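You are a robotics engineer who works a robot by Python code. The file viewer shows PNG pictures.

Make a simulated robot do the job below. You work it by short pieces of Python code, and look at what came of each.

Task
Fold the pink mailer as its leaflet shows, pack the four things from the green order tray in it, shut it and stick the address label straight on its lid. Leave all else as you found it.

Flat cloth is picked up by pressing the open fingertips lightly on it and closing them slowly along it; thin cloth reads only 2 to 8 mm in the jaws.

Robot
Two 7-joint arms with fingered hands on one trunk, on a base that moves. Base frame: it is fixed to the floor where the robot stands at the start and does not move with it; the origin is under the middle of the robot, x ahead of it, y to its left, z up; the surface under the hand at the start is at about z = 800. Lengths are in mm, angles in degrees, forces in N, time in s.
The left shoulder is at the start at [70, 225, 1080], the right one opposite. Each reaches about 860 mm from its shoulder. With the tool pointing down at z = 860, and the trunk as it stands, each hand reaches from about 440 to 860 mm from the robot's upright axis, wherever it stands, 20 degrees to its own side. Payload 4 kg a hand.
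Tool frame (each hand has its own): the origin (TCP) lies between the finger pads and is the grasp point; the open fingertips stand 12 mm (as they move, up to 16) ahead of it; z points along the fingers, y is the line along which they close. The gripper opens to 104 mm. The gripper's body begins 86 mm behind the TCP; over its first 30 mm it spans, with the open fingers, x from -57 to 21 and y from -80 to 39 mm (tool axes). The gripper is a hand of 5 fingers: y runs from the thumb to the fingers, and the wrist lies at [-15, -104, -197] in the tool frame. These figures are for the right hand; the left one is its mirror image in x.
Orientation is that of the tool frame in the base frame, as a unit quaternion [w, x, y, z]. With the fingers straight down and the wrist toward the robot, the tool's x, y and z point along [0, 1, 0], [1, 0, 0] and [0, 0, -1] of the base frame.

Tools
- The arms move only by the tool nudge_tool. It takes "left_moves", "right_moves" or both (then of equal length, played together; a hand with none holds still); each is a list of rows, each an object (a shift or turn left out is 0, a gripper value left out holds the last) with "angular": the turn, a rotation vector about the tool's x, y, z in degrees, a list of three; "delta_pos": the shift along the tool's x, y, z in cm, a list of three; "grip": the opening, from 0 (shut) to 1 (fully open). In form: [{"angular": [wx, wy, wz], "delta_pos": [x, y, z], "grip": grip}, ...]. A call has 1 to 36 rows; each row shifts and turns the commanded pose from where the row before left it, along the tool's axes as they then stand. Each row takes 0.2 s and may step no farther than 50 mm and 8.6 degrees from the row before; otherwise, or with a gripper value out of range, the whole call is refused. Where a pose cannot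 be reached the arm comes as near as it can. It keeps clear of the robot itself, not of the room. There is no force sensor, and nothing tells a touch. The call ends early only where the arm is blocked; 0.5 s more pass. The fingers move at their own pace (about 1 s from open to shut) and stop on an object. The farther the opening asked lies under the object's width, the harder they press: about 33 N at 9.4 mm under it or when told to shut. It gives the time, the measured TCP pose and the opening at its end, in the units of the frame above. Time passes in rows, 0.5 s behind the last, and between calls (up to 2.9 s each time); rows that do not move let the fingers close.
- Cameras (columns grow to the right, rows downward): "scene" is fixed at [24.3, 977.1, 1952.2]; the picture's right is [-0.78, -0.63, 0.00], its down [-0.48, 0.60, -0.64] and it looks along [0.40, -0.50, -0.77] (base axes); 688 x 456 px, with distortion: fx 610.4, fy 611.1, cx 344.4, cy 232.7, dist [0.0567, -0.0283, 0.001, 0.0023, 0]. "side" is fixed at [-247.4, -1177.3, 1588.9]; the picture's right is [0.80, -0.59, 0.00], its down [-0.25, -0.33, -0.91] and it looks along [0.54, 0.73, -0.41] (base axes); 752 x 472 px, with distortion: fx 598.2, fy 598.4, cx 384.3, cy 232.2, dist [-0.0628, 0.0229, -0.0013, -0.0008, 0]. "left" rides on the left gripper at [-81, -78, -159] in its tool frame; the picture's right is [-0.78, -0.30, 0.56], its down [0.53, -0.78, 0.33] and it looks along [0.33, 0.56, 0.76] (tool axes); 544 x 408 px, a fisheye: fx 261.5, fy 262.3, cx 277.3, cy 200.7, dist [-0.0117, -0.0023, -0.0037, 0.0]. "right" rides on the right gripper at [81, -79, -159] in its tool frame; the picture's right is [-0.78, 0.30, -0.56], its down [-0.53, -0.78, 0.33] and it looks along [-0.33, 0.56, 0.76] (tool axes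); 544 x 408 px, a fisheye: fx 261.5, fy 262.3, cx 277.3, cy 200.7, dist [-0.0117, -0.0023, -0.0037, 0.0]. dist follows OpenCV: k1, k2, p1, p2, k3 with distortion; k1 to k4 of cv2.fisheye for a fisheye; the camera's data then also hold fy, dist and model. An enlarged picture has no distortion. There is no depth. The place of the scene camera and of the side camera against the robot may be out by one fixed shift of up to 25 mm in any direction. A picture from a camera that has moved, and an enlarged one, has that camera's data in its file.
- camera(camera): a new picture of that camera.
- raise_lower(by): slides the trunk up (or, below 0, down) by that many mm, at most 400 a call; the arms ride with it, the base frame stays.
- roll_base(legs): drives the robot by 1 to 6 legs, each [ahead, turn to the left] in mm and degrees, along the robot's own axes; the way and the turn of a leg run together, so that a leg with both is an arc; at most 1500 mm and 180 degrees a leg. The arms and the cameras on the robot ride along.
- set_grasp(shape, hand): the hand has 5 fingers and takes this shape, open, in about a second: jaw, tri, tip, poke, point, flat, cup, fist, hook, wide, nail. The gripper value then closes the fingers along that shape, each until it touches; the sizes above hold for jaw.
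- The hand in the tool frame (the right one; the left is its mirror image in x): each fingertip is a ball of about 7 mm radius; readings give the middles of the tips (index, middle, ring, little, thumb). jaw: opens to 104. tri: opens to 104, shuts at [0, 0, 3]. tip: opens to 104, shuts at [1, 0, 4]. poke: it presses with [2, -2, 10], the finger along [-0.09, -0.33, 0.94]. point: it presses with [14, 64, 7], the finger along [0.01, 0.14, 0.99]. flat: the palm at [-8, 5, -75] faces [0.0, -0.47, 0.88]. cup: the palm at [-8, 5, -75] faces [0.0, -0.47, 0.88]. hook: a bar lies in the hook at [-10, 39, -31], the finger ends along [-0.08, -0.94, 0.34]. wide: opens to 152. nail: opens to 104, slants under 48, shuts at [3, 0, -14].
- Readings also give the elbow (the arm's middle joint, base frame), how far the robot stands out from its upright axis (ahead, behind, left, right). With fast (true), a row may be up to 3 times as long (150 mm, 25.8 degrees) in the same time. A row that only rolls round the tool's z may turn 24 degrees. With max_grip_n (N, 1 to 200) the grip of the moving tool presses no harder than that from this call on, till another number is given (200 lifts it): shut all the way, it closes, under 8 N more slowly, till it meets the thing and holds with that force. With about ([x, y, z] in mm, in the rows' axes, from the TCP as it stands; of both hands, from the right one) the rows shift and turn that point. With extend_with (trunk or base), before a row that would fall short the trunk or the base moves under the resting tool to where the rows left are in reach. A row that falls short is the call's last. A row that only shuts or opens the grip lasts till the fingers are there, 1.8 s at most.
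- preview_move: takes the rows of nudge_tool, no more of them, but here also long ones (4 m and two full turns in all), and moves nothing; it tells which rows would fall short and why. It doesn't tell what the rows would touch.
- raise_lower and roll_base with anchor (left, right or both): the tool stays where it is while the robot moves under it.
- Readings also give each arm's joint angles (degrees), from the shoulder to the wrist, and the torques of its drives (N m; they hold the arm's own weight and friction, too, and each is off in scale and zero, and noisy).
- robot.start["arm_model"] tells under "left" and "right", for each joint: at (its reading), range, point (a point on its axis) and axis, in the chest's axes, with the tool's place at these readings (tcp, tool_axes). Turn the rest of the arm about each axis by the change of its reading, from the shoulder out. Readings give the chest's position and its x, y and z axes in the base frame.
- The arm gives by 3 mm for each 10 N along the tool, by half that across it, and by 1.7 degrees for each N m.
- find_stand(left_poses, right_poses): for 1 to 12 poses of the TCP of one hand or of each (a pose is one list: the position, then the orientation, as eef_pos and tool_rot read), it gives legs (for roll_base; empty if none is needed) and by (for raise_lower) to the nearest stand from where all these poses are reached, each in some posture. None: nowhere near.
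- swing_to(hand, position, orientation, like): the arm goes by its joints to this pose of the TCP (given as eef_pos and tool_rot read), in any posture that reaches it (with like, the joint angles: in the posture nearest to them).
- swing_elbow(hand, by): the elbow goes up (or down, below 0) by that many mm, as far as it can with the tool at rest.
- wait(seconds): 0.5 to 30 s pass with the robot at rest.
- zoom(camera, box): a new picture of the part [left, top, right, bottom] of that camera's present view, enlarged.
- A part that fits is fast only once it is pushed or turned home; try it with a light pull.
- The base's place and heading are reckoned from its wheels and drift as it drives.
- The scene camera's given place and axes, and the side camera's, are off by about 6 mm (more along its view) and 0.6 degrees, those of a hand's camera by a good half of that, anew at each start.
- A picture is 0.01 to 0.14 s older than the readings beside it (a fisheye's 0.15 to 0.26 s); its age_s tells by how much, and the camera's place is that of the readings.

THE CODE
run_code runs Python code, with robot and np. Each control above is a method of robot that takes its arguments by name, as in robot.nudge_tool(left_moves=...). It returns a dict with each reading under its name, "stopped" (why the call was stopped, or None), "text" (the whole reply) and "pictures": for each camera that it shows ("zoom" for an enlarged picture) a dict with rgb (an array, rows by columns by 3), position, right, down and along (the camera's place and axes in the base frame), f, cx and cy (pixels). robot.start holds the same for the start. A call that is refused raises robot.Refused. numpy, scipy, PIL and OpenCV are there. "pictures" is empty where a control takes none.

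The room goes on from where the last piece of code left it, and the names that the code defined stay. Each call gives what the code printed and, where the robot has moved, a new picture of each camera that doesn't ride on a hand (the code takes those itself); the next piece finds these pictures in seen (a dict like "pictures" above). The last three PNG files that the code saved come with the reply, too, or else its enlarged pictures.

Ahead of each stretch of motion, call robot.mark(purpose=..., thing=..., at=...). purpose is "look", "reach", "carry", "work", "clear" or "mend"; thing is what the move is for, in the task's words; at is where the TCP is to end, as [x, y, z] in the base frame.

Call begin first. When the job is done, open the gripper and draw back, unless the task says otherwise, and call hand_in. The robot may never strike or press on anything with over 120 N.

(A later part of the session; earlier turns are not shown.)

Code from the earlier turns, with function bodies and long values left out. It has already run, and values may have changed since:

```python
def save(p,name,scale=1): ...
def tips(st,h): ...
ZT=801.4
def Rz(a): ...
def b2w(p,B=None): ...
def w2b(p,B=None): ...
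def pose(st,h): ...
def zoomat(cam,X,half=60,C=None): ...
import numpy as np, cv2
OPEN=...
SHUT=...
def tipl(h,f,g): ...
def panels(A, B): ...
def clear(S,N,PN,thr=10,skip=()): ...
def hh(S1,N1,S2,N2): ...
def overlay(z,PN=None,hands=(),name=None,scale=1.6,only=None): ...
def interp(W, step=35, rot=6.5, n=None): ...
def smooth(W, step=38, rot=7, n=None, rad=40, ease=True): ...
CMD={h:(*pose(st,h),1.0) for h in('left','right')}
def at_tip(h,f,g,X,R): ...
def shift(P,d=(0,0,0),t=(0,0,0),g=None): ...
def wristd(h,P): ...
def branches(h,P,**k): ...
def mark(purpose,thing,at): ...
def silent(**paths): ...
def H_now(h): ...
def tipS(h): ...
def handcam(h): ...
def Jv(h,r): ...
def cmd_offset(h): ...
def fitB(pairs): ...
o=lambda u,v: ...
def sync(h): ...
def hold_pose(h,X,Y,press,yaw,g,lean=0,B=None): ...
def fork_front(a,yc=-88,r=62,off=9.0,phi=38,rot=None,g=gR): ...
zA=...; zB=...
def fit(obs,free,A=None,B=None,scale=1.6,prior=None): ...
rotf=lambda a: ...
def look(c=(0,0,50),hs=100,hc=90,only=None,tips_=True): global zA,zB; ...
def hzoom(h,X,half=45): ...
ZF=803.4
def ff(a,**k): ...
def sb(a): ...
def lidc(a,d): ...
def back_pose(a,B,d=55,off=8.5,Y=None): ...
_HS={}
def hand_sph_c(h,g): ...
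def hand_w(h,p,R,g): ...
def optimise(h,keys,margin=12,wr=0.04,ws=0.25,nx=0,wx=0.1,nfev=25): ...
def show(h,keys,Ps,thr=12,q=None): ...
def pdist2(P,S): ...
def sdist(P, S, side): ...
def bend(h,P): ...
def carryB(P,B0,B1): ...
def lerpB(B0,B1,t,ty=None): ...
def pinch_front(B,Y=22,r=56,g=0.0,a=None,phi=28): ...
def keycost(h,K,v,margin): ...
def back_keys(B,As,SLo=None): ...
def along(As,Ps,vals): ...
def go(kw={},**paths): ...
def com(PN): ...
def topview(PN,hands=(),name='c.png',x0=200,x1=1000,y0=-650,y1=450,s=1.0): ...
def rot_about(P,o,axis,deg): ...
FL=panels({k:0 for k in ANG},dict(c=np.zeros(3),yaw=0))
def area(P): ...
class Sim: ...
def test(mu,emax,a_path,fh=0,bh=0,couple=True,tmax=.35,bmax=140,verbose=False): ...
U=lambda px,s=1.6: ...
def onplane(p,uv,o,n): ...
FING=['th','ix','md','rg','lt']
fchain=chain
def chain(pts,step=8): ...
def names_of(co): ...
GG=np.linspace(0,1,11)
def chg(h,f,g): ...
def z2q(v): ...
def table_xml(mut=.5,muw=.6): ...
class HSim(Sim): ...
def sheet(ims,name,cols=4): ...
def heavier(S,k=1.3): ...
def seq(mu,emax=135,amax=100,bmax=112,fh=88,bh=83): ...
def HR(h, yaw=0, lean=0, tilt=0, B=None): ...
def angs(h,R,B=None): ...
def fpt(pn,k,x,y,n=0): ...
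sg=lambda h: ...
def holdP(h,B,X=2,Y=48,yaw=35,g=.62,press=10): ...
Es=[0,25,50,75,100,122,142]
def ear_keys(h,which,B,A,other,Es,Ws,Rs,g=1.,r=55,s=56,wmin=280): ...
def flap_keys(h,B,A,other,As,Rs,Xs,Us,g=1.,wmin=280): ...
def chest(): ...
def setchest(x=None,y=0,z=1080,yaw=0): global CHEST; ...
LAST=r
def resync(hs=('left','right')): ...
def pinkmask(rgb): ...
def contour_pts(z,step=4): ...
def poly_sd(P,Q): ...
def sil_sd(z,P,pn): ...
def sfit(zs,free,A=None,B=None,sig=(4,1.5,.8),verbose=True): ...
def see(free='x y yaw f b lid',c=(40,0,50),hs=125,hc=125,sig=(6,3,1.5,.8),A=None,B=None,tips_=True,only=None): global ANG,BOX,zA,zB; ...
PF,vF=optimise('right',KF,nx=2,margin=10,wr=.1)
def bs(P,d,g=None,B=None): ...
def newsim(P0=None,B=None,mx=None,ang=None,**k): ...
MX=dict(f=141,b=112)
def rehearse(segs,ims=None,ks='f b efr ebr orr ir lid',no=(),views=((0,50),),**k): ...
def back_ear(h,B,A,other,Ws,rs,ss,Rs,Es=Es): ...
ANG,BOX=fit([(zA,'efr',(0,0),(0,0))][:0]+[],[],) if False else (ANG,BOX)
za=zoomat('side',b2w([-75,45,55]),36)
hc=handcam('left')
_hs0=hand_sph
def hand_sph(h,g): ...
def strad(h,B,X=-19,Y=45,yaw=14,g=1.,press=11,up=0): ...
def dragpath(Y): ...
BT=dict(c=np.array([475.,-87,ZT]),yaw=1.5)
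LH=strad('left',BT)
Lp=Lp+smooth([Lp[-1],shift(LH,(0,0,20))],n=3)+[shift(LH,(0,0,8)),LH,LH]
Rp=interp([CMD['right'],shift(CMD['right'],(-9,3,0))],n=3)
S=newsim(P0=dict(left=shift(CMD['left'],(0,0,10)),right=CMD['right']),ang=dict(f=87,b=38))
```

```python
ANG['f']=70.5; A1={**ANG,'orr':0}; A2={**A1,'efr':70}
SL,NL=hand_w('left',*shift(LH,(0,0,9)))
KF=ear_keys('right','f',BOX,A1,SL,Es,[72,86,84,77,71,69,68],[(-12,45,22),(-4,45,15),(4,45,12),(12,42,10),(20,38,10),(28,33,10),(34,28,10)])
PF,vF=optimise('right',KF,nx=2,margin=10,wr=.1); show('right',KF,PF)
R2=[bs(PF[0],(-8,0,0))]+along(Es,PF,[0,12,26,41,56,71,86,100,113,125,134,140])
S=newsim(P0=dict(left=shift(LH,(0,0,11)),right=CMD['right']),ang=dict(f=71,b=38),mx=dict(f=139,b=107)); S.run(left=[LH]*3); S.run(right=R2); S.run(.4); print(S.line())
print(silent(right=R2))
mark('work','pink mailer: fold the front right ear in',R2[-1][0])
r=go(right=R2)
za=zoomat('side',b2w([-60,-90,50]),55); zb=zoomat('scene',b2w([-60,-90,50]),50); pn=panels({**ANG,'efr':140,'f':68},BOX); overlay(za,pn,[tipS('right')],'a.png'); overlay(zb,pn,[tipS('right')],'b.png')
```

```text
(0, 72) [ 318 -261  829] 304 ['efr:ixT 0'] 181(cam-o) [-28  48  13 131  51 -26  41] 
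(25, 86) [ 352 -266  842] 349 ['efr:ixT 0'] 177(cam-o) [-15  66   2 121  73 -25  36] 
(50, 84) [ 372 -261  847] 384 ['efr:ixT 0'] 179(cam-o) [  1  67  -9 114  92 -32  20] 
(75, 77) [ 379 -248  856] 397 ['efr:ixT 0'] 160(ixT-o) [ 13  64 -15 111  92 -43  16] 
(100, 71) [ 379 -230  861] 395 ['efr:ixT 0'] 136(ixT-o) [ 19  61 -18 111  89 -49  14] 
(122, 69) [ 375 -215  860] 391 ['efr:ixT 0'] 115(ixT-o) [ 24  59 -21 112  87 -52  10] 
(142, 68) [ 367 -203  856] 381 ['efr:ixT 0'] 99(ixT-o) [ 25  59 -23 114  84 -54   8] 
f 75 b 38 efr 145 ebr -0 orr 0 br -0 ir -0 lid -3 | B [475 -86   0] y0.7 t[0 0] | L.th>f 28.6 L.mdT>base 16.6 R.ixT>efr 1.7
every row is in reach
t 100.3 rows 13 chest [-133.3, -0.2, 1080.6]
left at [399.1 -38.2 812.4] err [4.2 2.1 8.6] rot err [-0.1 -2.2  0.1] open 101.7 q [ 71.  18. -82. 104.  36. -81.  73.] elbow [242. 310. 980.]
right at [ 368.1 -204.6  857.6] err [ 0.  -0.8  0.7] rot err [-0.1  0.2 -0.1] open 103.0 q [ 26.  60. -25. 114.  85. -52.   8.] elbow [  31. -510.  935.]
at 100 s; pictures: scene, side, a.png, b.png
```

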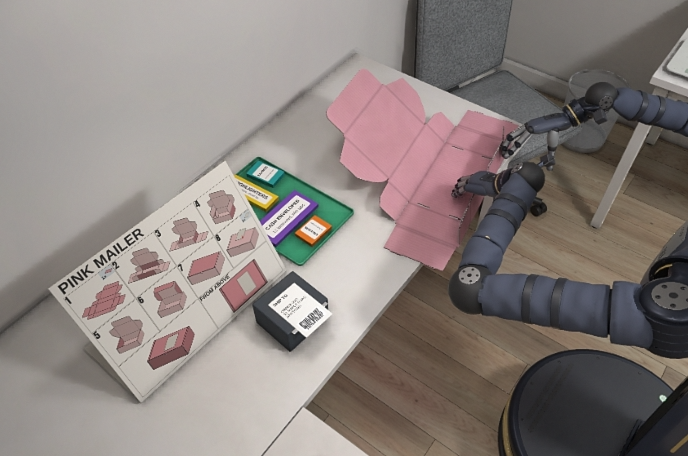

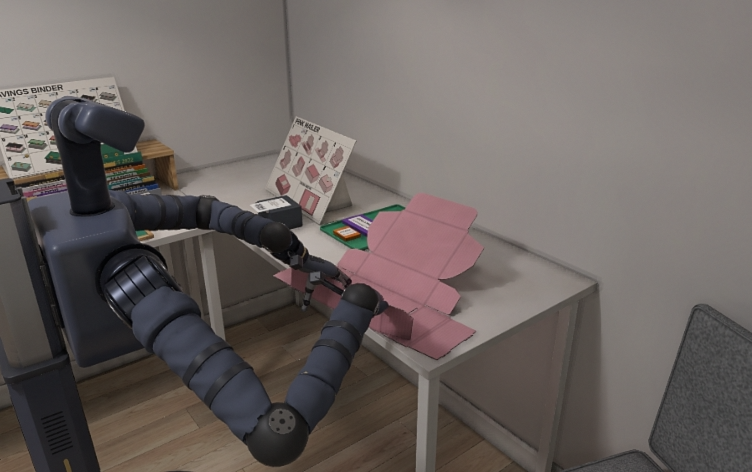

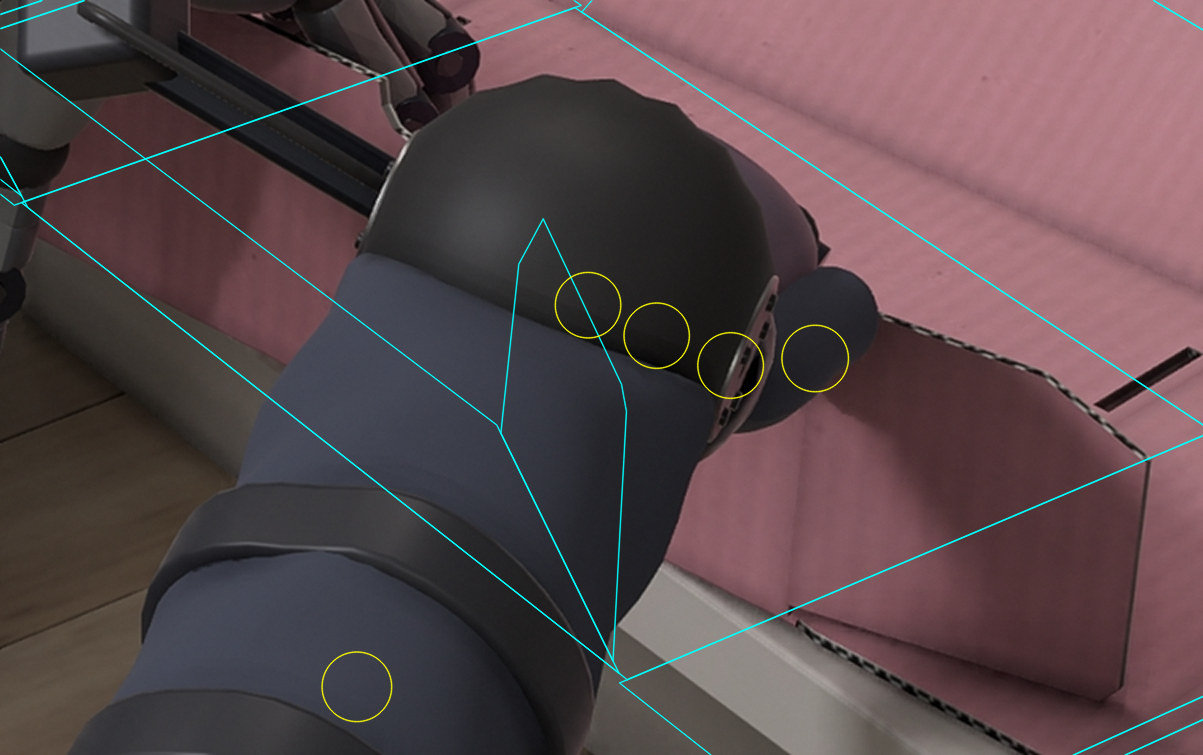

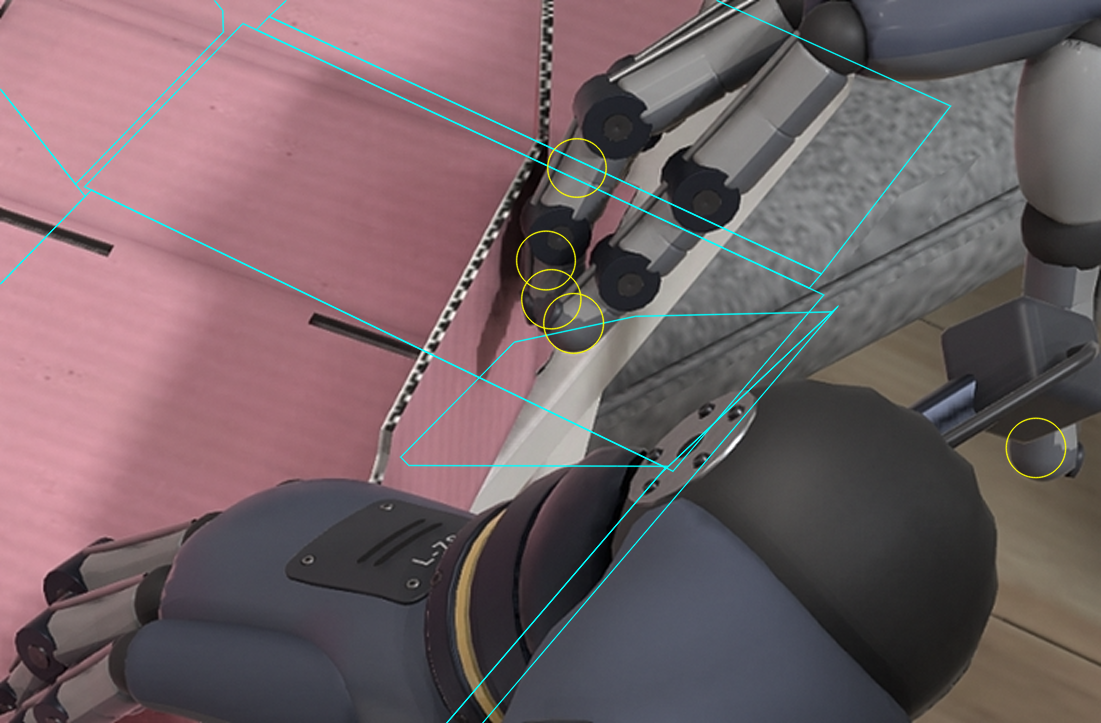

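```python
piv=tips(LAST,'left')[1]; Bg=dict(c=np.r_[(piv+Rz(20)@(BOX['c']-piv))[:2],ZT],yaw=20.7)
see('x y yaw b lid',A={'f':95,'efr':25},B=Bg,sig=(10,5,2,1),hs=115,hc=110,c=(0,0,40))
zc=zoomat('side',b2w([-70,-170,40]),36); overlay(zc,panels(ANG,BOX),[tipS('right')],'c.png')
print(LAST['text'])
```

```text
{'x': 492.2, 'y': -78.9, 'yaw': 11.1, 'b': 37.0, 'lid': -0.9} inl 0.47 outside 3
time: 100.3
left_eef_pos: [399.1, -38.2, 812.4]
left_tool_rot: [0.024, 0.779, 0.626, 0.001]
left_gripper_width: 101.7
left_shape: jaw
left_fingertips: [[-6.1, 59.3, 2.6], [11.4, 59.5, 4.1], [27.8, 59.9, 0.1], [42.1, 54.1, -17.2], [-0.5, -59.7, 1.8]]
left_joint angles: [71.2, 18.4, -82.5, 103.9, 36.3, -81.2, 72.8]
left_joint torques: [6.97, -0.97, 1.18, 0.97, 2.57, 0.08, -0.04]
left_elbow: [242.3, 310.1, 980.2]
right_eef_pos: [368.1, -204.6, 857.6]
right_tool_rot: [-0.122, 0.483, 0.844, 0.199]
right_gripper_width: 103.0
right_shape: jaw
right_fingertips: [[5.9, 56.2, 3.2], [-9.9, 59.1, 3.8], [-27.0, 59.4, 0.1], [-42.9, 57.1, -19.1], [-0.4, -59.1, 1.6]]
right_joint angles: [26.0, 60.3, -25.0, 114.1, 84.8, -52.3, 8.0]
right_joint torques: [9.8, 9.1, 8.53, 2.82, 0.41, 1.24, 0.38]
right_elbow: [30.6, -510.4, 934.6]
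right joints allow a turn about the tool's z of: [150.0, -180.0]
trunk travel left (down, up): [-575.0, 365.0]
robot x, y, heading: [-126.8, -1.2, -0.2]
stands out: [608.0, 270.0, 370.0, 588.0]
chest position: [-133.3, -0.2, 1080.6]
chest axes: [[1.0, -0.0011, 0.0012], [0.0011, 1.0, 0.0001], [-0.0012, -0.0001, 1.0]]
at 100 s; pictures: a.png, b.png, c.png
```

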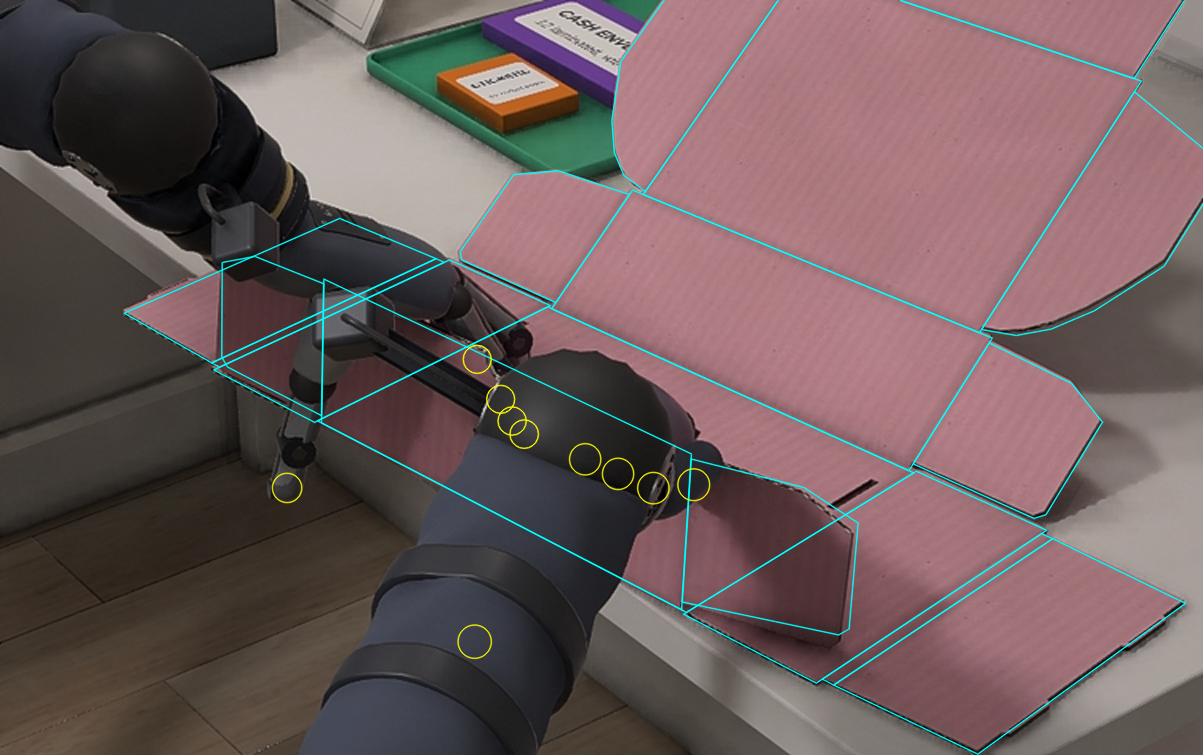

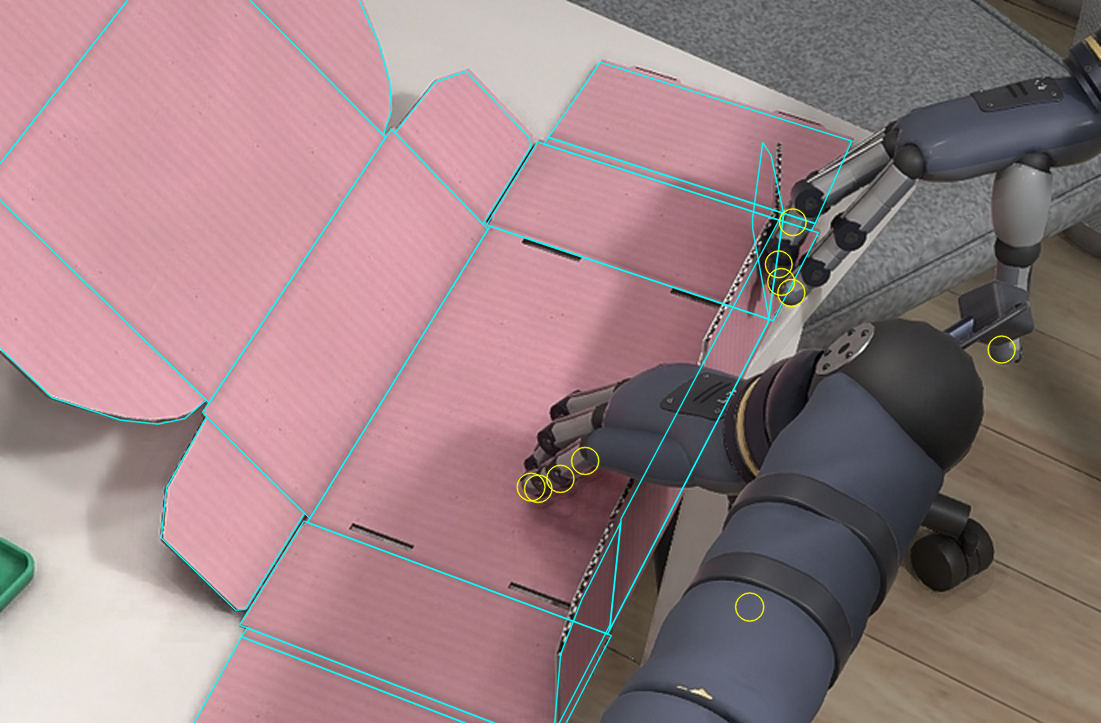

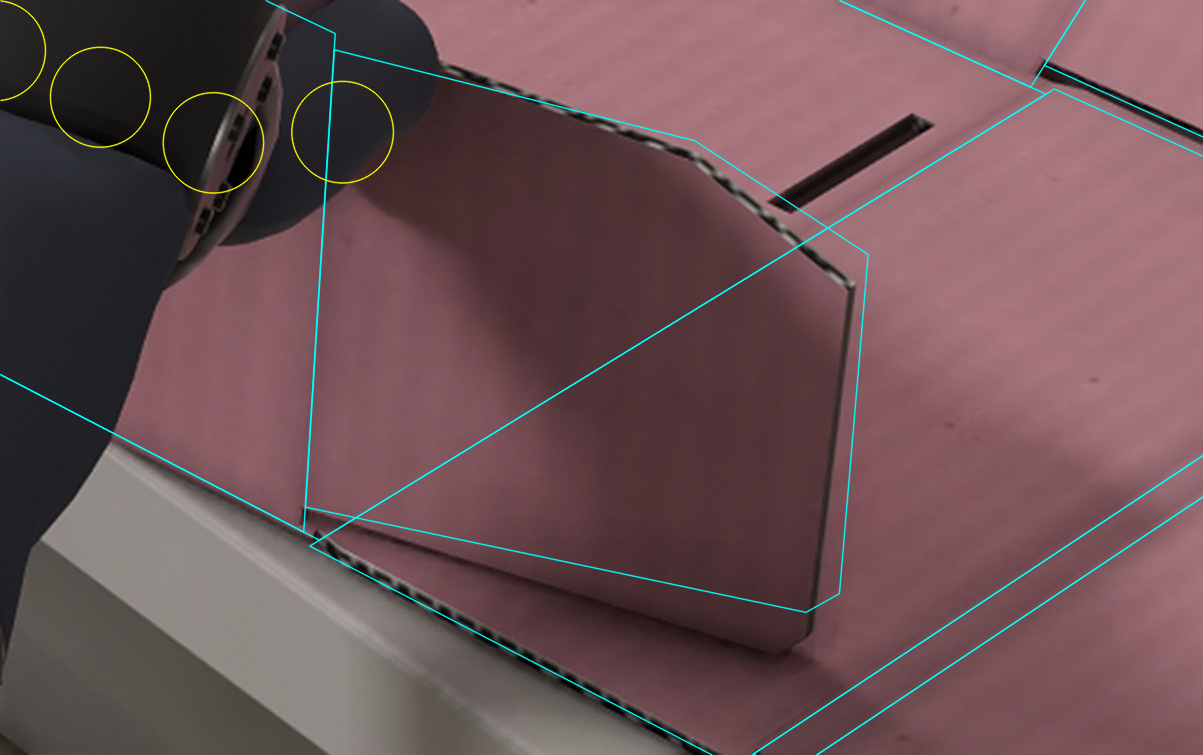

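```python
ANG,BOX=fit([(zc,'efr',tuple((FL['efr'][1].T@(np.array([-142,-200,1.5])-FL['efr'][0]))[:2]),(853,287)),(zB,'efr',tuple((FL['efr'][1].T@(np.array([-142,-200,1.5])-FL['efr'][0]))[:2]),(779,143)),(zB,'efl',tuple((FL['efl'][1].T@(np.array([-142,200,1.5])-FL['efl'][0]))[:2]),(559,655))],['f','efr'])
print(w2b(tips(LAST,'right')).round(),w2b(tips(LAST,'left')).round())
def stiff(S,ke=1.,damp=1.):
    for i,j in enumerate(S.J):
        if j[0]=='e': S.My[i]*=ke; S.k0[i]*=ke
        S.m.dof_damping[S.m.jnt_dofadr[S.jid[i]]]*=damp
    return S
# which ear stiffness reproduces the jam?
Bold=dict(c=np.array([474.9,-85.9,ZT]),yaw=.7)
for ke,dm in((1,1),(1,5),(1.3,1),(1.6,1),(3,1)):
    S=stiff(newsim(P0=dict(left=shift(LH,(0,0,11)),right=R2[0]),B=Bold,ang=dict(f=71,b=38),mx=dict(f=139,b=107)),ke,dm); S.run(left=[LH]*3); fs=[]
    for P in R2: S.run(right=[P]); a=S.a(); fs.append((int(a['f']),int(a['efr'])))
    print(ke,dm,fs[:9],S.line('f efr',no=('L.',)))
```

```text
{'f': 95.6, 'efr': 18.0} res [0.7 0.3 0.8]
[[ -95.  -77.   68.]
 [ -87.  -90.   62.]
 [ -81. -106.   58.]
 [ -79. -128.   69.]
 [-201. -116.   42.]] [[ -32.   29.   11.]
 [ -24.   44.    9.]
 [ -17.   59.   12.]
 [ -17.   76.   29.]
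 [-138.   81.    7.]]
1 1 [(75, 0), (75, 0), (81, 11), (87, 23), (87, 38), (85, 53), (81, 69), (77, 85), (75, 100)] f 75 efr 145 | B [475 -86   0] y0.7 t[0 0] | R.ixT>efr 1.7
1 5 [(74, 0), (74, 0), (79, 11), (86, 23), (86, 38), (84, 53), (80, 68), (77, 85), (75, 100)] f 74 efr 145 | B [477 -86   0] y0.7 t[0 0] | R.ixT>efr 1.8
1.3 1 [(75, 0), (75, 0), (82, 10), (90, 20), (89, 36), (86, 52), (82, 68), (79, 84), (77, 100)] f 75 efr 145 | B [475 -86   0] y0.7 t[0 0] | R.ixT>efr 2.0
1.6 1 [(75, 0), (75, 0), (83, 9), (93, 17), (93, 33), (89, 50), (85, 67), (81, 84), (78, 100)] f 75 efr 145 | B [475 -86   0] y0.7 t[0 0] | R.ixT>efr 2.3
3 1 [(75, 0), (75, 0), (85, 7), (96, 15), (101, 17), (103, 19), (102, 21), (102, 20), (101, 21)] f 101 efr 5 | B [490 -77   0] y8.8 t[0 0] | R.ixT>efr 3.4 R.mdT>efr 8.1 R.rgT>efr 12.1 R.mdT>f 5.4 R.rgT>f 7.5 R.ltT>efr 1.7
at 100 s; pictures: none, as the robot has not moved
```

```python
def touchp(h,pn,k,X,R,g=1.,f='ix',side=-1,fing=('ix','md','rg','lt')):
    # put finger f at X, then back off along the panel's normal till no finger is sunk in
    P=at_tip(h,f,g,X,R); nrm=pn[k][1][:,2]*side
    for i in range(40):
        S,N=hand_w(h,*P); m=np.isin(N,[a+b for a in fing for b in('','T')]); d=sdist(pn[k],S[m],np.full(m.sum(),side)).min()
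        if d>-.3: break
        P=shift(P,nrm*min(-d,2))
    return P
def front_ear(h,B,A,Ws=(74,80,80,77,73,71,69),rs=(12,12,13,17,22,27,30),ss=(54,58,62,63,62,61,60),Rs=((14,0,24),(20,0,20),(27,3,16),(34,8,12),(40,12,10),(44,14,10),(46,14,10))):
    k='ef'+h[0]; out=[]
    for e,w,r,s,R in zip(Es,Ws,rs,ss,Rs):
        pn=panels({**A,'f':w,k:e},B); P=touchp(h,pn,k,fpt(pn,k,-81-r,sg(h)*(122.5+s),-8.6),HR(h,*R,B=B))
        low=hand_w(h,*P)[0]; low=(low[:,2]-low[:,3]).min(); out.append(shift(P,(0,0,max(0,ZF+5-low))))
    return out
BT=dict(c=np.array([475.,-86,ZT]),yaw=.7); A1={**ANG,'f':71,'efr':12}
PF=front_ear('right',BT,A1)
for e,P in zip(Es,PF): print(e,w2b(P[0]+P[1]@tipl('right','ix',1.),BT).round(),int(wristd('right',P)),hh(*hand_w('left',*LH),*hand_w('right',*P)),branches('right',P)[:60])
Rk=HR('right',38,14,8,BT); R0=CMD['right']
H1=at_tip('right','ix',1.,b2w([-84,-84,106]),Rk); H2=at_tip('right','ix',1.,b2w([-58,-92,70]),Rk); H3=at_tip('right','ix',1.,b2w([-62,-96,18]),Rk)
H4=at_tip('right','ix',1.,b2w([-82,-98,18],BT),Rk)
RA=smooth([R0,H1,H2,H3],step=30,rot=6,rad=16); RB=interp([H3,H4],n=5)+[H4]
Lease=shift(LH,(3,1,7))
LA=[CMD['left']]*(len(RA)-3)+interp([CMD['left'],Lease],n=3)
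print(len(RA),[hh(*hand_w('left',*LH),*hand_w('right',*P)) for P in RA+RB][::2])
for ke in(1,3):
  for mut in(.4,.7):
    S=stiff(newsim(P0=dict(left=shift(LH,(3,1,11)),right=shift(R0,(-4,0,0))),ang=dict(f=93,b=38,efr=18),mx=dict(f=139,b=107,efr=34),mut=mut),ke); S.run(left=[shift(LH,(3,1,0))]*2)
    S.run(left=LA,right=RA); print(ke,mut,S.line('f efr',no=('L.md',))); S.run(right=RB); print('   ',S.line('f efr'))
```

```text
0 [ -98. -177.   61.] 273 144(cam-cam) neg m58 q[ -7  89 -17 137  11 -35  74] el[ -46 -555 1067] ; 
25 [ -67. -179.   53.] 321 140(cam-cam) neg m69 q[  5  78 -17 127  44 -35  34] el[ -39 -547 1007] ; 
50 [ -42. -169.   46.] 372 143(cam-cam) neg m75 q[ 23  72 -29 116  69 -39   8] el[  -6 -537  987] ; 
75 [ -28. -147.   38.] 418 146(cam-cam) neg m74 q[ 49  71 -55 106  90 -41  -8] el[  38 -531 1007] ; 
100 [ -28. -120.   41.] 441 134(ix-ixT) neg m66 q[ 52  65 -54 100  98 -49 -16] el[  65 -517  994] ; 
122 [-37. -97.  45.] 445 111(ix-ixT) neg m62 q[ 54  63 -56  99 102 -52 -19] el[  76 -512  992] ; 
142 [-51. -81.  45.] 433 95(ix-ixT) neg m63 q[ 53  63 -56 102 101 -52 -18] el[  75 -511  990] ; 
8 ['102(ix-ixT)', '109(ix-ixT)', '111(ix-ixT)', '111(ix-ixT)', '112(ix-ixT)', '115(ix-ixT)', '121(ix-ixT)']
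1 0.4 f 73 efr 15 | B [493 -79   0] y12.1 t[0 0] | R.rgT>f 5.5 R.ltT>efr 1.1 L.ix>f 3.9 L.th>f 0.4
    f 74 efr 15 | B [476 -94   0] y-1.3 t[0 0] | L.th>f 6.8 L.mdT>base 6.9 R.ix>f 3.1 R.ixT>f 6.9
1 0.7 f 73 efr 15 | B [492 -79   0] y11.3 t[0 0] | R.rgT>f 7.0 R.ltT>efr 1.4 L.ix>f 5.8 L.th>f 0.7
    f 74 efr 15 | B [477 -92   1] y0.3 t[-1  0] | L.th>f 8.1 L.mdT>base 7.5 R.ix>f 4.1 R.ixT>f 12.5
3 0.4 f 73 efr 15 | B [493 -79   0] y12.1 t[0 0] | R.rgT>f 5.2 L.ix>f 3.2 L.th>f 0.9
    f 74 efr 15 | B [476 -94   0] y-1.2 t[0 0] | L.th>f 6.9 L.mdT>base 8.3 R.ix>f 2.8 R.lt>efr 0.1 R.ixT>f 7.1
3 0.7 f 73 efr 15 | B [492 -79   0] y11.3 t[0 0] | R.rgT>f 6.8 R.ltT>efr 1.3 L.ix>f 4.6 L.th>f 0.5
    f 74 efr 15 | B [477 -92   1] y0.3 t[-1  0] | L.th>f 9.1 L.mdT>base 6.8 R.ix>f 5.3 R.ixT>f 12.2
at 100 s; pictures: none, as the robot has not moved
```

```python
H4=at_tip('right','ix',1.,b2w([-80.5,-98,18],BT),Rk); RB=interp([H3,H4],n=5)
LB=[Lease]*5+[shift(LH,(1,0,0))]*2; RB=RB+[bs(H4,(8,0,3)),bs(H4,(14,0,20))]
print(silent(left=LA+LB,right=RA+RB))
mark('mend','pink mailer: turn it square again',H4[0])
r=go(left=LA+LB,right=RA+RB)
see('x y yaw b lid',A={'f':71,'efr':12},B=BT,sig=(8,4,2,1),hs=115,hc=110,c=(0,0,40))
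```

```text
every row is in reach
t 103.8 rows 15 chest [-133.0, -0.1, 1080.8]
left at [396.5 -40.  812.9] err [0.6 0.3 9.1] rot err [-0.2 -1.8 -0.1] open 95.0 q [ 71.  18. -82. 104.  37. -81.  72.] elbow [242. 310. 980.]
right at [ 367.7 -223.6  833.8] err [-0.9 -0.   0.5] rot err [ 0.  -0.2  0.2] open 102.7 q [ 31.  59. -29. 110.  84. -60.  -5.] elbow [  43. -504.  936.]
{'x': 479.7, 'y': -89.3, 'yaw': 1.5, 'b': 36.7, 'lid': -1.0} inl 0.38 outside 65
at 105 s; pictures: scene, side, a.png, b.png
```

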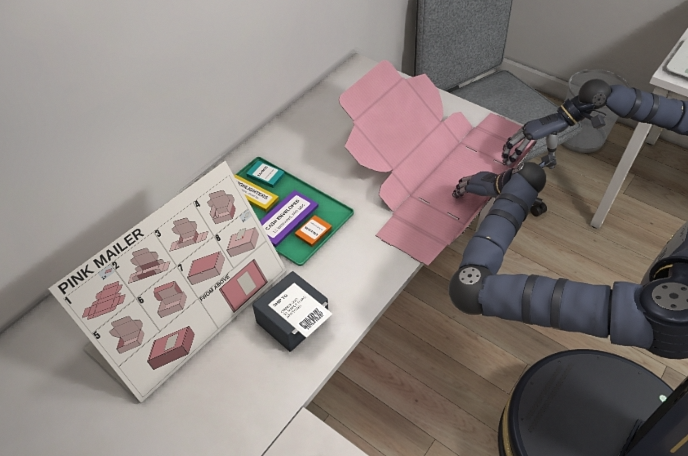

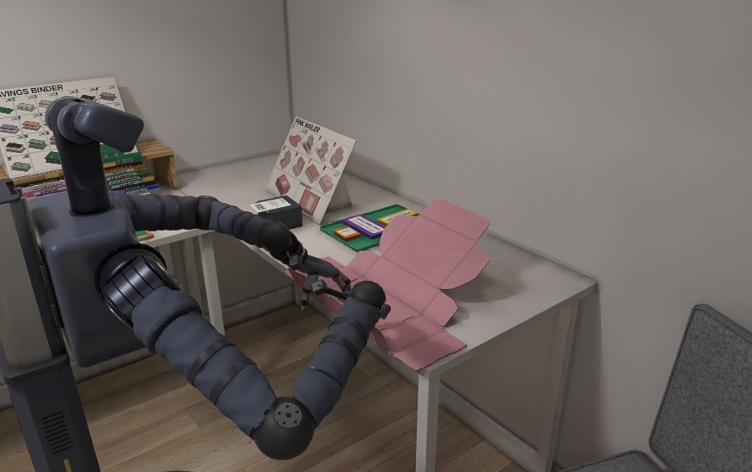

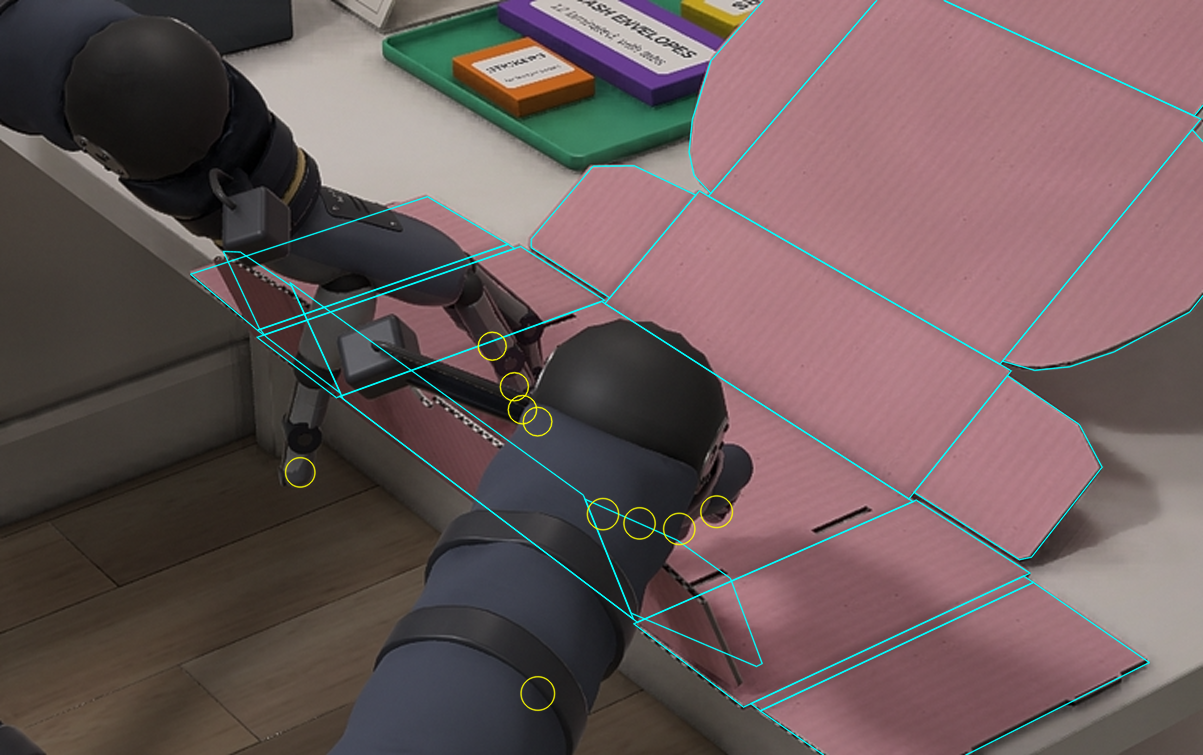

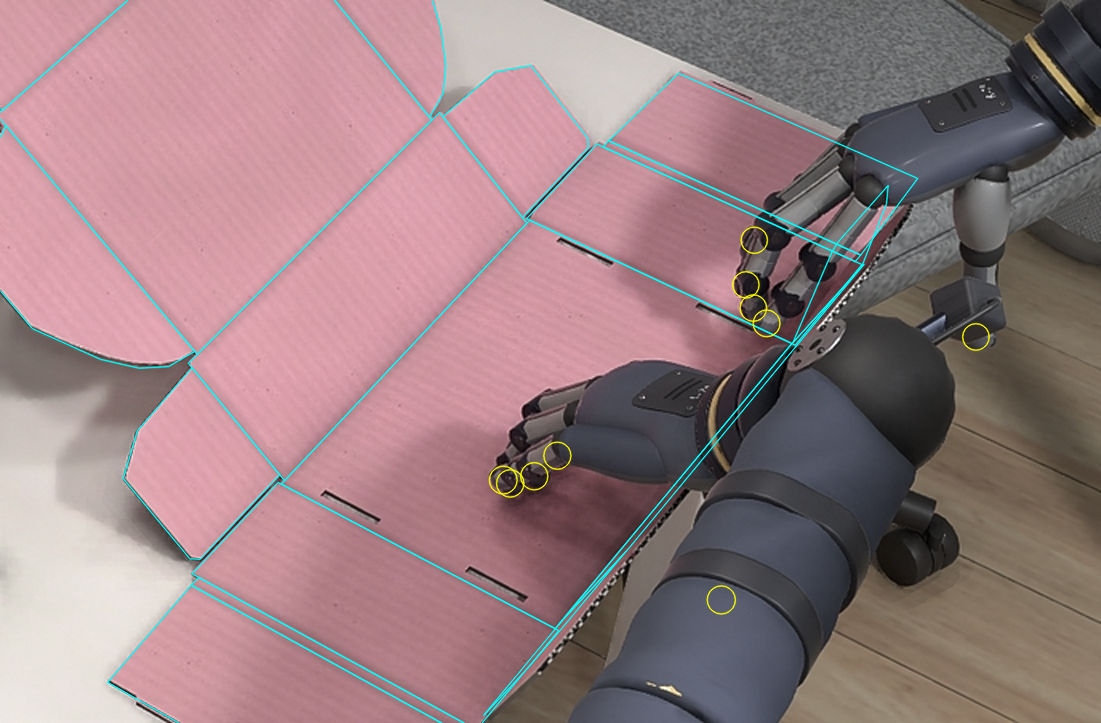

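```python
def uvf(k,x,y): return tuple((FL[k][1].T@(np.array([x,y,1.5])-FL[k][0]))[:2])
zc=zoomat('side',b2w([-90,-170,40]),30); overlay(zc,panels({**ANG,'f':64,'efr':4},BOX),[],'c.png',only=['f','efr'])
ANG,BOX=fit([(zA,'efr',uvf('efr',-142,-200),(706,602)),(zA,'efl',uvf('efl',-142,200),(216,260)),(zB,'efl',uvf('efl',-142,200),(528,688)),(zB,'efr',uvf('efr',-142,-200),(911,204))],['f','efr'])
pn=panels(ANG,BOX)
for h in('left','right'): print(h,clear(*hand_w(h,*pose(LAST,h),1.),pn,20))
print(w2b(tips(LAST,'left')).round(),LAST['left_fingertips'])
save(handcam('right'),'a.png',2); save(handcam('left'),'b.png',2)
```

```text
{'f': 65.2, 'efr': 5.0} res [0.9 1.7 8.4 1.6]
left ['base:mdT -1', 'f:th -9', 'table:mdT 2']
right ['f:ixT 14']
[[ -26.   31.   11.]
 [ -23.   48.    8.]
 [ -17.   64.   12.]
 [ -19.   79.   30.]
 [-139.   65.    8.]] [[-6.1, 59.3, 2.6], [11.7, 57.9, 4.5], [27.8, 59.9, 0.1], [41.5, 54.5, -17.6], [-0.5, -59.3, 1.2]]
at 109 s; pictures: c.png, a.png, b.png
```

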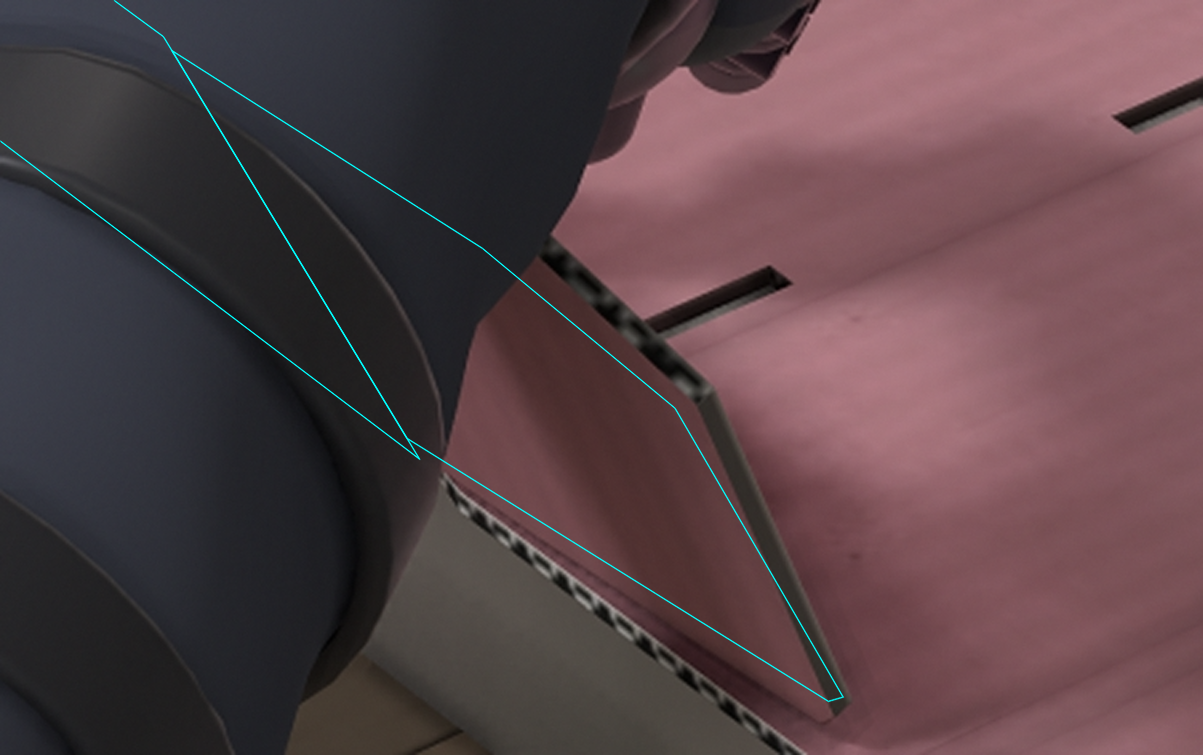

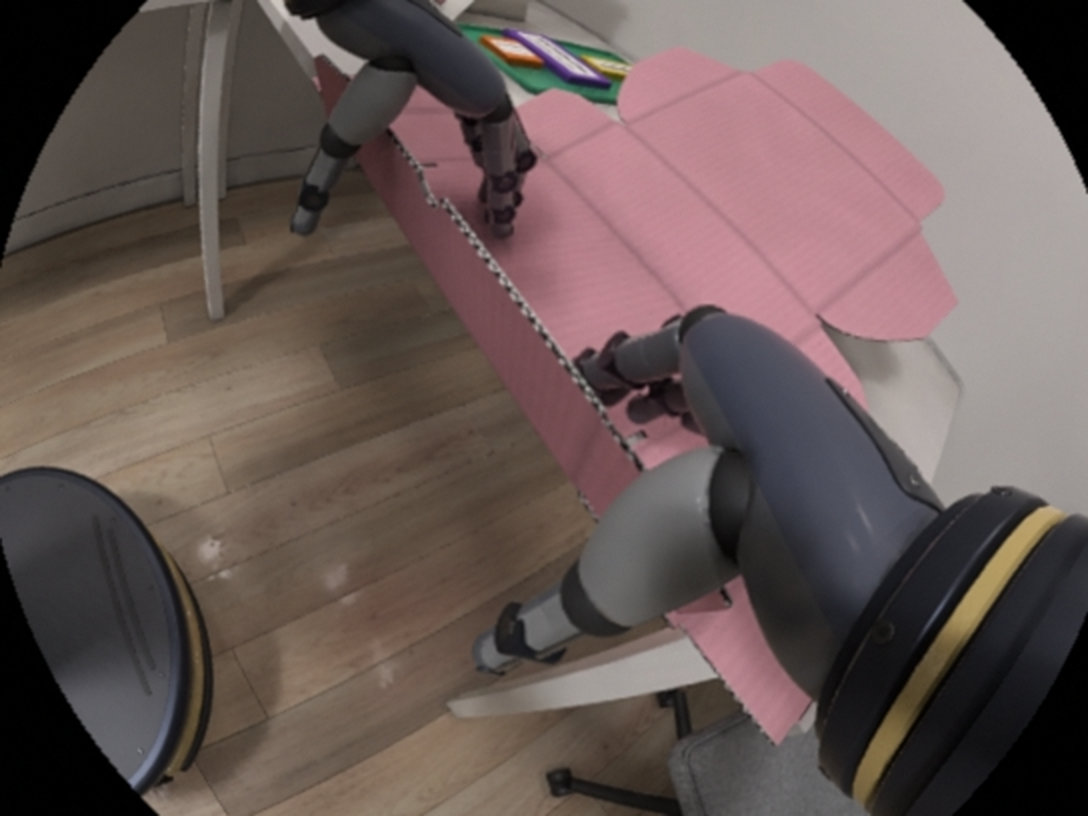

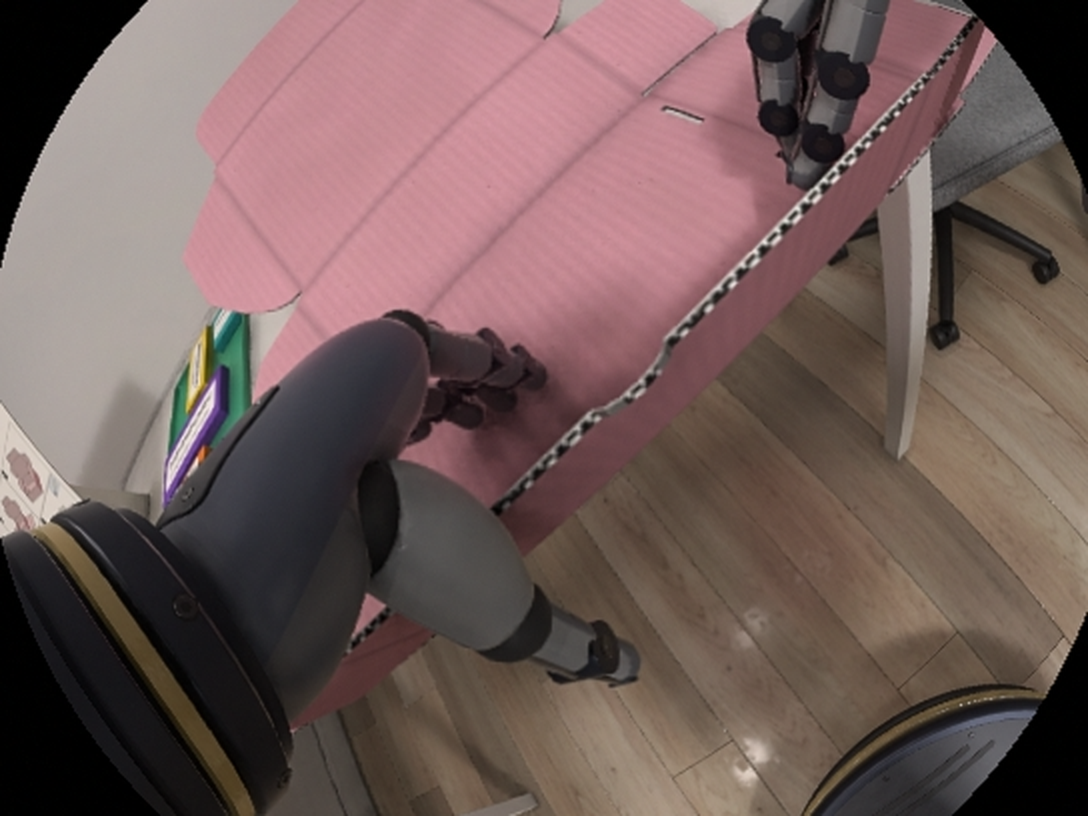

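```python
ANG.update(f=67,efr=2)
def front_ear(h,B,A,Ws=(68,77,77,74,70,68,66),rs=(12,12,13,17,22,27,30),ss=(54,57,61,63,62,61,60),Rs=((16,0,38),(22,0,32),(28,2,26),(34,6,20),(40,10,14),(44,12,12),(46,14,10))):
    k='ef'+h[0]; out=[]
    for e,w,r,s,R in zip(Es,Ws,rs,ss,Rs):
        pn=panels({**A,'f':w,k:e},B); P=touchp(h,pn,k,fpt(pn,k,-81-r,sg(h)*(122.5+s),-8.6),HR(h,*R,B=B))
        low=min((P[0]+P[1]@tipl(h,f,1.))[2]-7 for f in('ix','md','rg','lt')); out.append(shift(P,(0,0,max(0,ZF+4.5-low))))
    return out
A1=dict(ANG); PF=front_ear('right',BOX,A1)
for e,P in zip(Es,PF): print(e,w2b(P[0]+P[1]@tipl('right','ix',1.)).round(),int(wristd('right',P)),hh(*hand_w('left',*LH),*hand_w('right',*P)),branches('right',P)[:60])
R0=CMD['right']; Fpre=bs(PF[0],(-9,0,2))
Ra=at_tip('right','ix',1.,b2w([-84,-112,100]),HR('right',34,11,14)); Rb=at_tip('right','ix',1.,b2w([-146,-160,92]),HR('right',24,5,28))
R1=smooth([R0,Ra,Rb,Fpre],step=36,rot=6,rad=22)
R2=along(Es,PF,[0,9,19,30,42,55,69,83,97,110,122,132,139])
print(len(R1),[clear(*hand_w('right',*P),panels(A1,BOX),14) for P in R1])
def snap(ke,e=(0,0,0),segs=None,ks='f efr',mx=None,ang=None,hold='left',every=False,**k):
    P0=dict(CMD); P0[hold]=shift(CMD[hold],(0,0,11)); o='right' if hold=='left' else 'left'
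    S=stiff(newsim(P0=P0,ang=ang,mx=mx or MX,err={o:e},**k),ke); S.run(**{hold:[CMD[hold]]*2}); S.touch={}
    for p in segs:
        fs=[]
        for P in p: S.run(**{o:[P]}); a=S.a(); fs.append(tuple(int(a[x]) for x in ks.split()[:2]))
        print('  ',ke,e,S.line(ks,no=(hold[0].upper()+'.',)),fs if every else '')
    return S
MX=dict(f=133,b=104)
for ke in(1,2,3.4):
    for e in((0,0,0),(2,2,3)): snap(ke,e,[R1+R2],every=False); 
snap(3.4,(0,0,0),[R1,R2],every=True);
```

```text
0 [ -98. -177.   14.] 330 188(cam-ix) neg m58 q[ -8  80 -31 125 -48 -27 114] el[ -57 -548 1010] ; 
25 [ -68. -178.   17.] 357 181(cam-cam) neg m68 q[  3  79 -31 120  -9 -13  79] el[ -43 -547 1006] ; 
50 [ -44. -168.   23.] 387 170(cam-cam) neg m76 q[ 10  71 -26 113  71 -21  -2] el[ -25 -535  971] ; 
75 [ -29. -147.   34.] 418 160(cam-cam) neg m76 q[ 24  65 -29 106  87 -39 -17] el[  14 -520  953] ; 
100 [ -30. -120.   44.] 440 138(ix-ixT) neg m67 q[ 43  64 -45 100  97 -48 -20] el[  55 -516  976] ; 
122 [-39. -97.  48.] 444 115(ix-ixT) neg m63 q[ 49  62 -50  99 100 -52 -21] el[  71 -511  982] ; 
142 [-53. -81.  47.] 440 99(ix-ixT) neg m62 q[ 53  62 -54 100 102 -53 -20] el[  78 -510  988] ; 
10 [[], [], [], [], [], [], ['efr:rgT 9'], ['efr:rgT 4'], ['efr:rgT 5'], ['efr:rgT 7']]
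   1 (0, 0, 0) f 72 efr 141 | B [480 -89   0] y1.5 t[0 0] | R.mdT>efr 0.8 R.ixT>efr 1.5 
   1 (2, 2, 3) f 72 efr 140 | B [480 -89   0] y1.5 t[0 0] | R.mdT>efr 0.8 R.ixT>efr 1.2 
   2 (0, 0, 0) f 72 efr 141 | B [481 -89   0] y1.5 t[0 0] | R.mdT>efr 1.6 R.ixT>efr 2.5 
   2 (2, 2, 3) f 72 efr 140 | B [481 -89   0] y1.5 t[0 0] | R.mdT>efr 1.7 R.ixT>efr 2.6 
   3.4 (0, 0, 0) f 71 efr 143 | B [483 -88   0] y2.9 t[0 0] | R.mdT>efr 2.8 R.ixT>efr 3.7 
   3.4 (2, 2, 3) f 70 efr 143 | B [484 -88   0] y3.2 t[0 0] | R.mdT>efr 2.9 R.ixT>efr 3.8 
   3.4 (0, 0, 0) f 72 efr -0 | B [480 -89   0] y1.5 t[0 0] |  [(71, 0), (71, 0), (71, 0), (72, 0), (72, 0), (72, 0), (72, 0), (72, 0), (72, 0), (72, 0)]
   3.4 (0, 0, 0) f 71 efr 143 | B [483 -88   0] y2.9 t[0 0] | R.mdT>efr 2.8 R.ixT>efr 3.7 [(72, 0), (74, 9), (79, 17), (80, 25), (79, 34), (77, 48), (73, 64), (71, 80), (70, 96), (70, 110), (70, 124), (70, 135), (70, 143)]
at 109 s; pictures: none, as the robot has not moved
```

```python
R1=smooth([R0,Ra,bs(Rb,(-6,0,0)),bs(Fpre,(-3,0,0))],step=36,rot=6,rad=22)
print(silent(right=R1+R2))
mark('work','pink mailer: fold the front right ear in',R2[-1][0])
r=go(right=R1+R2[:5])
za=zoomat('side',b2w([-70,-150,40]),45); zb=zoomat('scene',b2w([-70,-130,40]),45); pn=panels({**ANG,'efr':40,'f':77},BOX); overlay(za,pn,[tipS('right')],'a.png'); overlay(zb,pn,[tipS('right')],'b.png')
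```

```text
every row is in reach
t 115.5 rows 15 chest [-134.2, 0.4, 1079.3]
left at [397.7 -40.9 812.8] err [ 1.8 -0.6  9. ] rot err [-0.2 -2.  -0.1] open 95.2 q [ 71.  18. -82. 104.  37. -81.  73.] elbow [242. 312. 983.]
right at [ 388.  -294.2  797.7] err [-1.5 -1.1 -0.4] rot err [-0.1  0.1  0.3] open 102.6 q [  94.   80. -125.  115.  -32.   -8.  114.] elbow [  12. -546. 1074.]
at 117 s; pictures: scene, side, a.png, b.png
```

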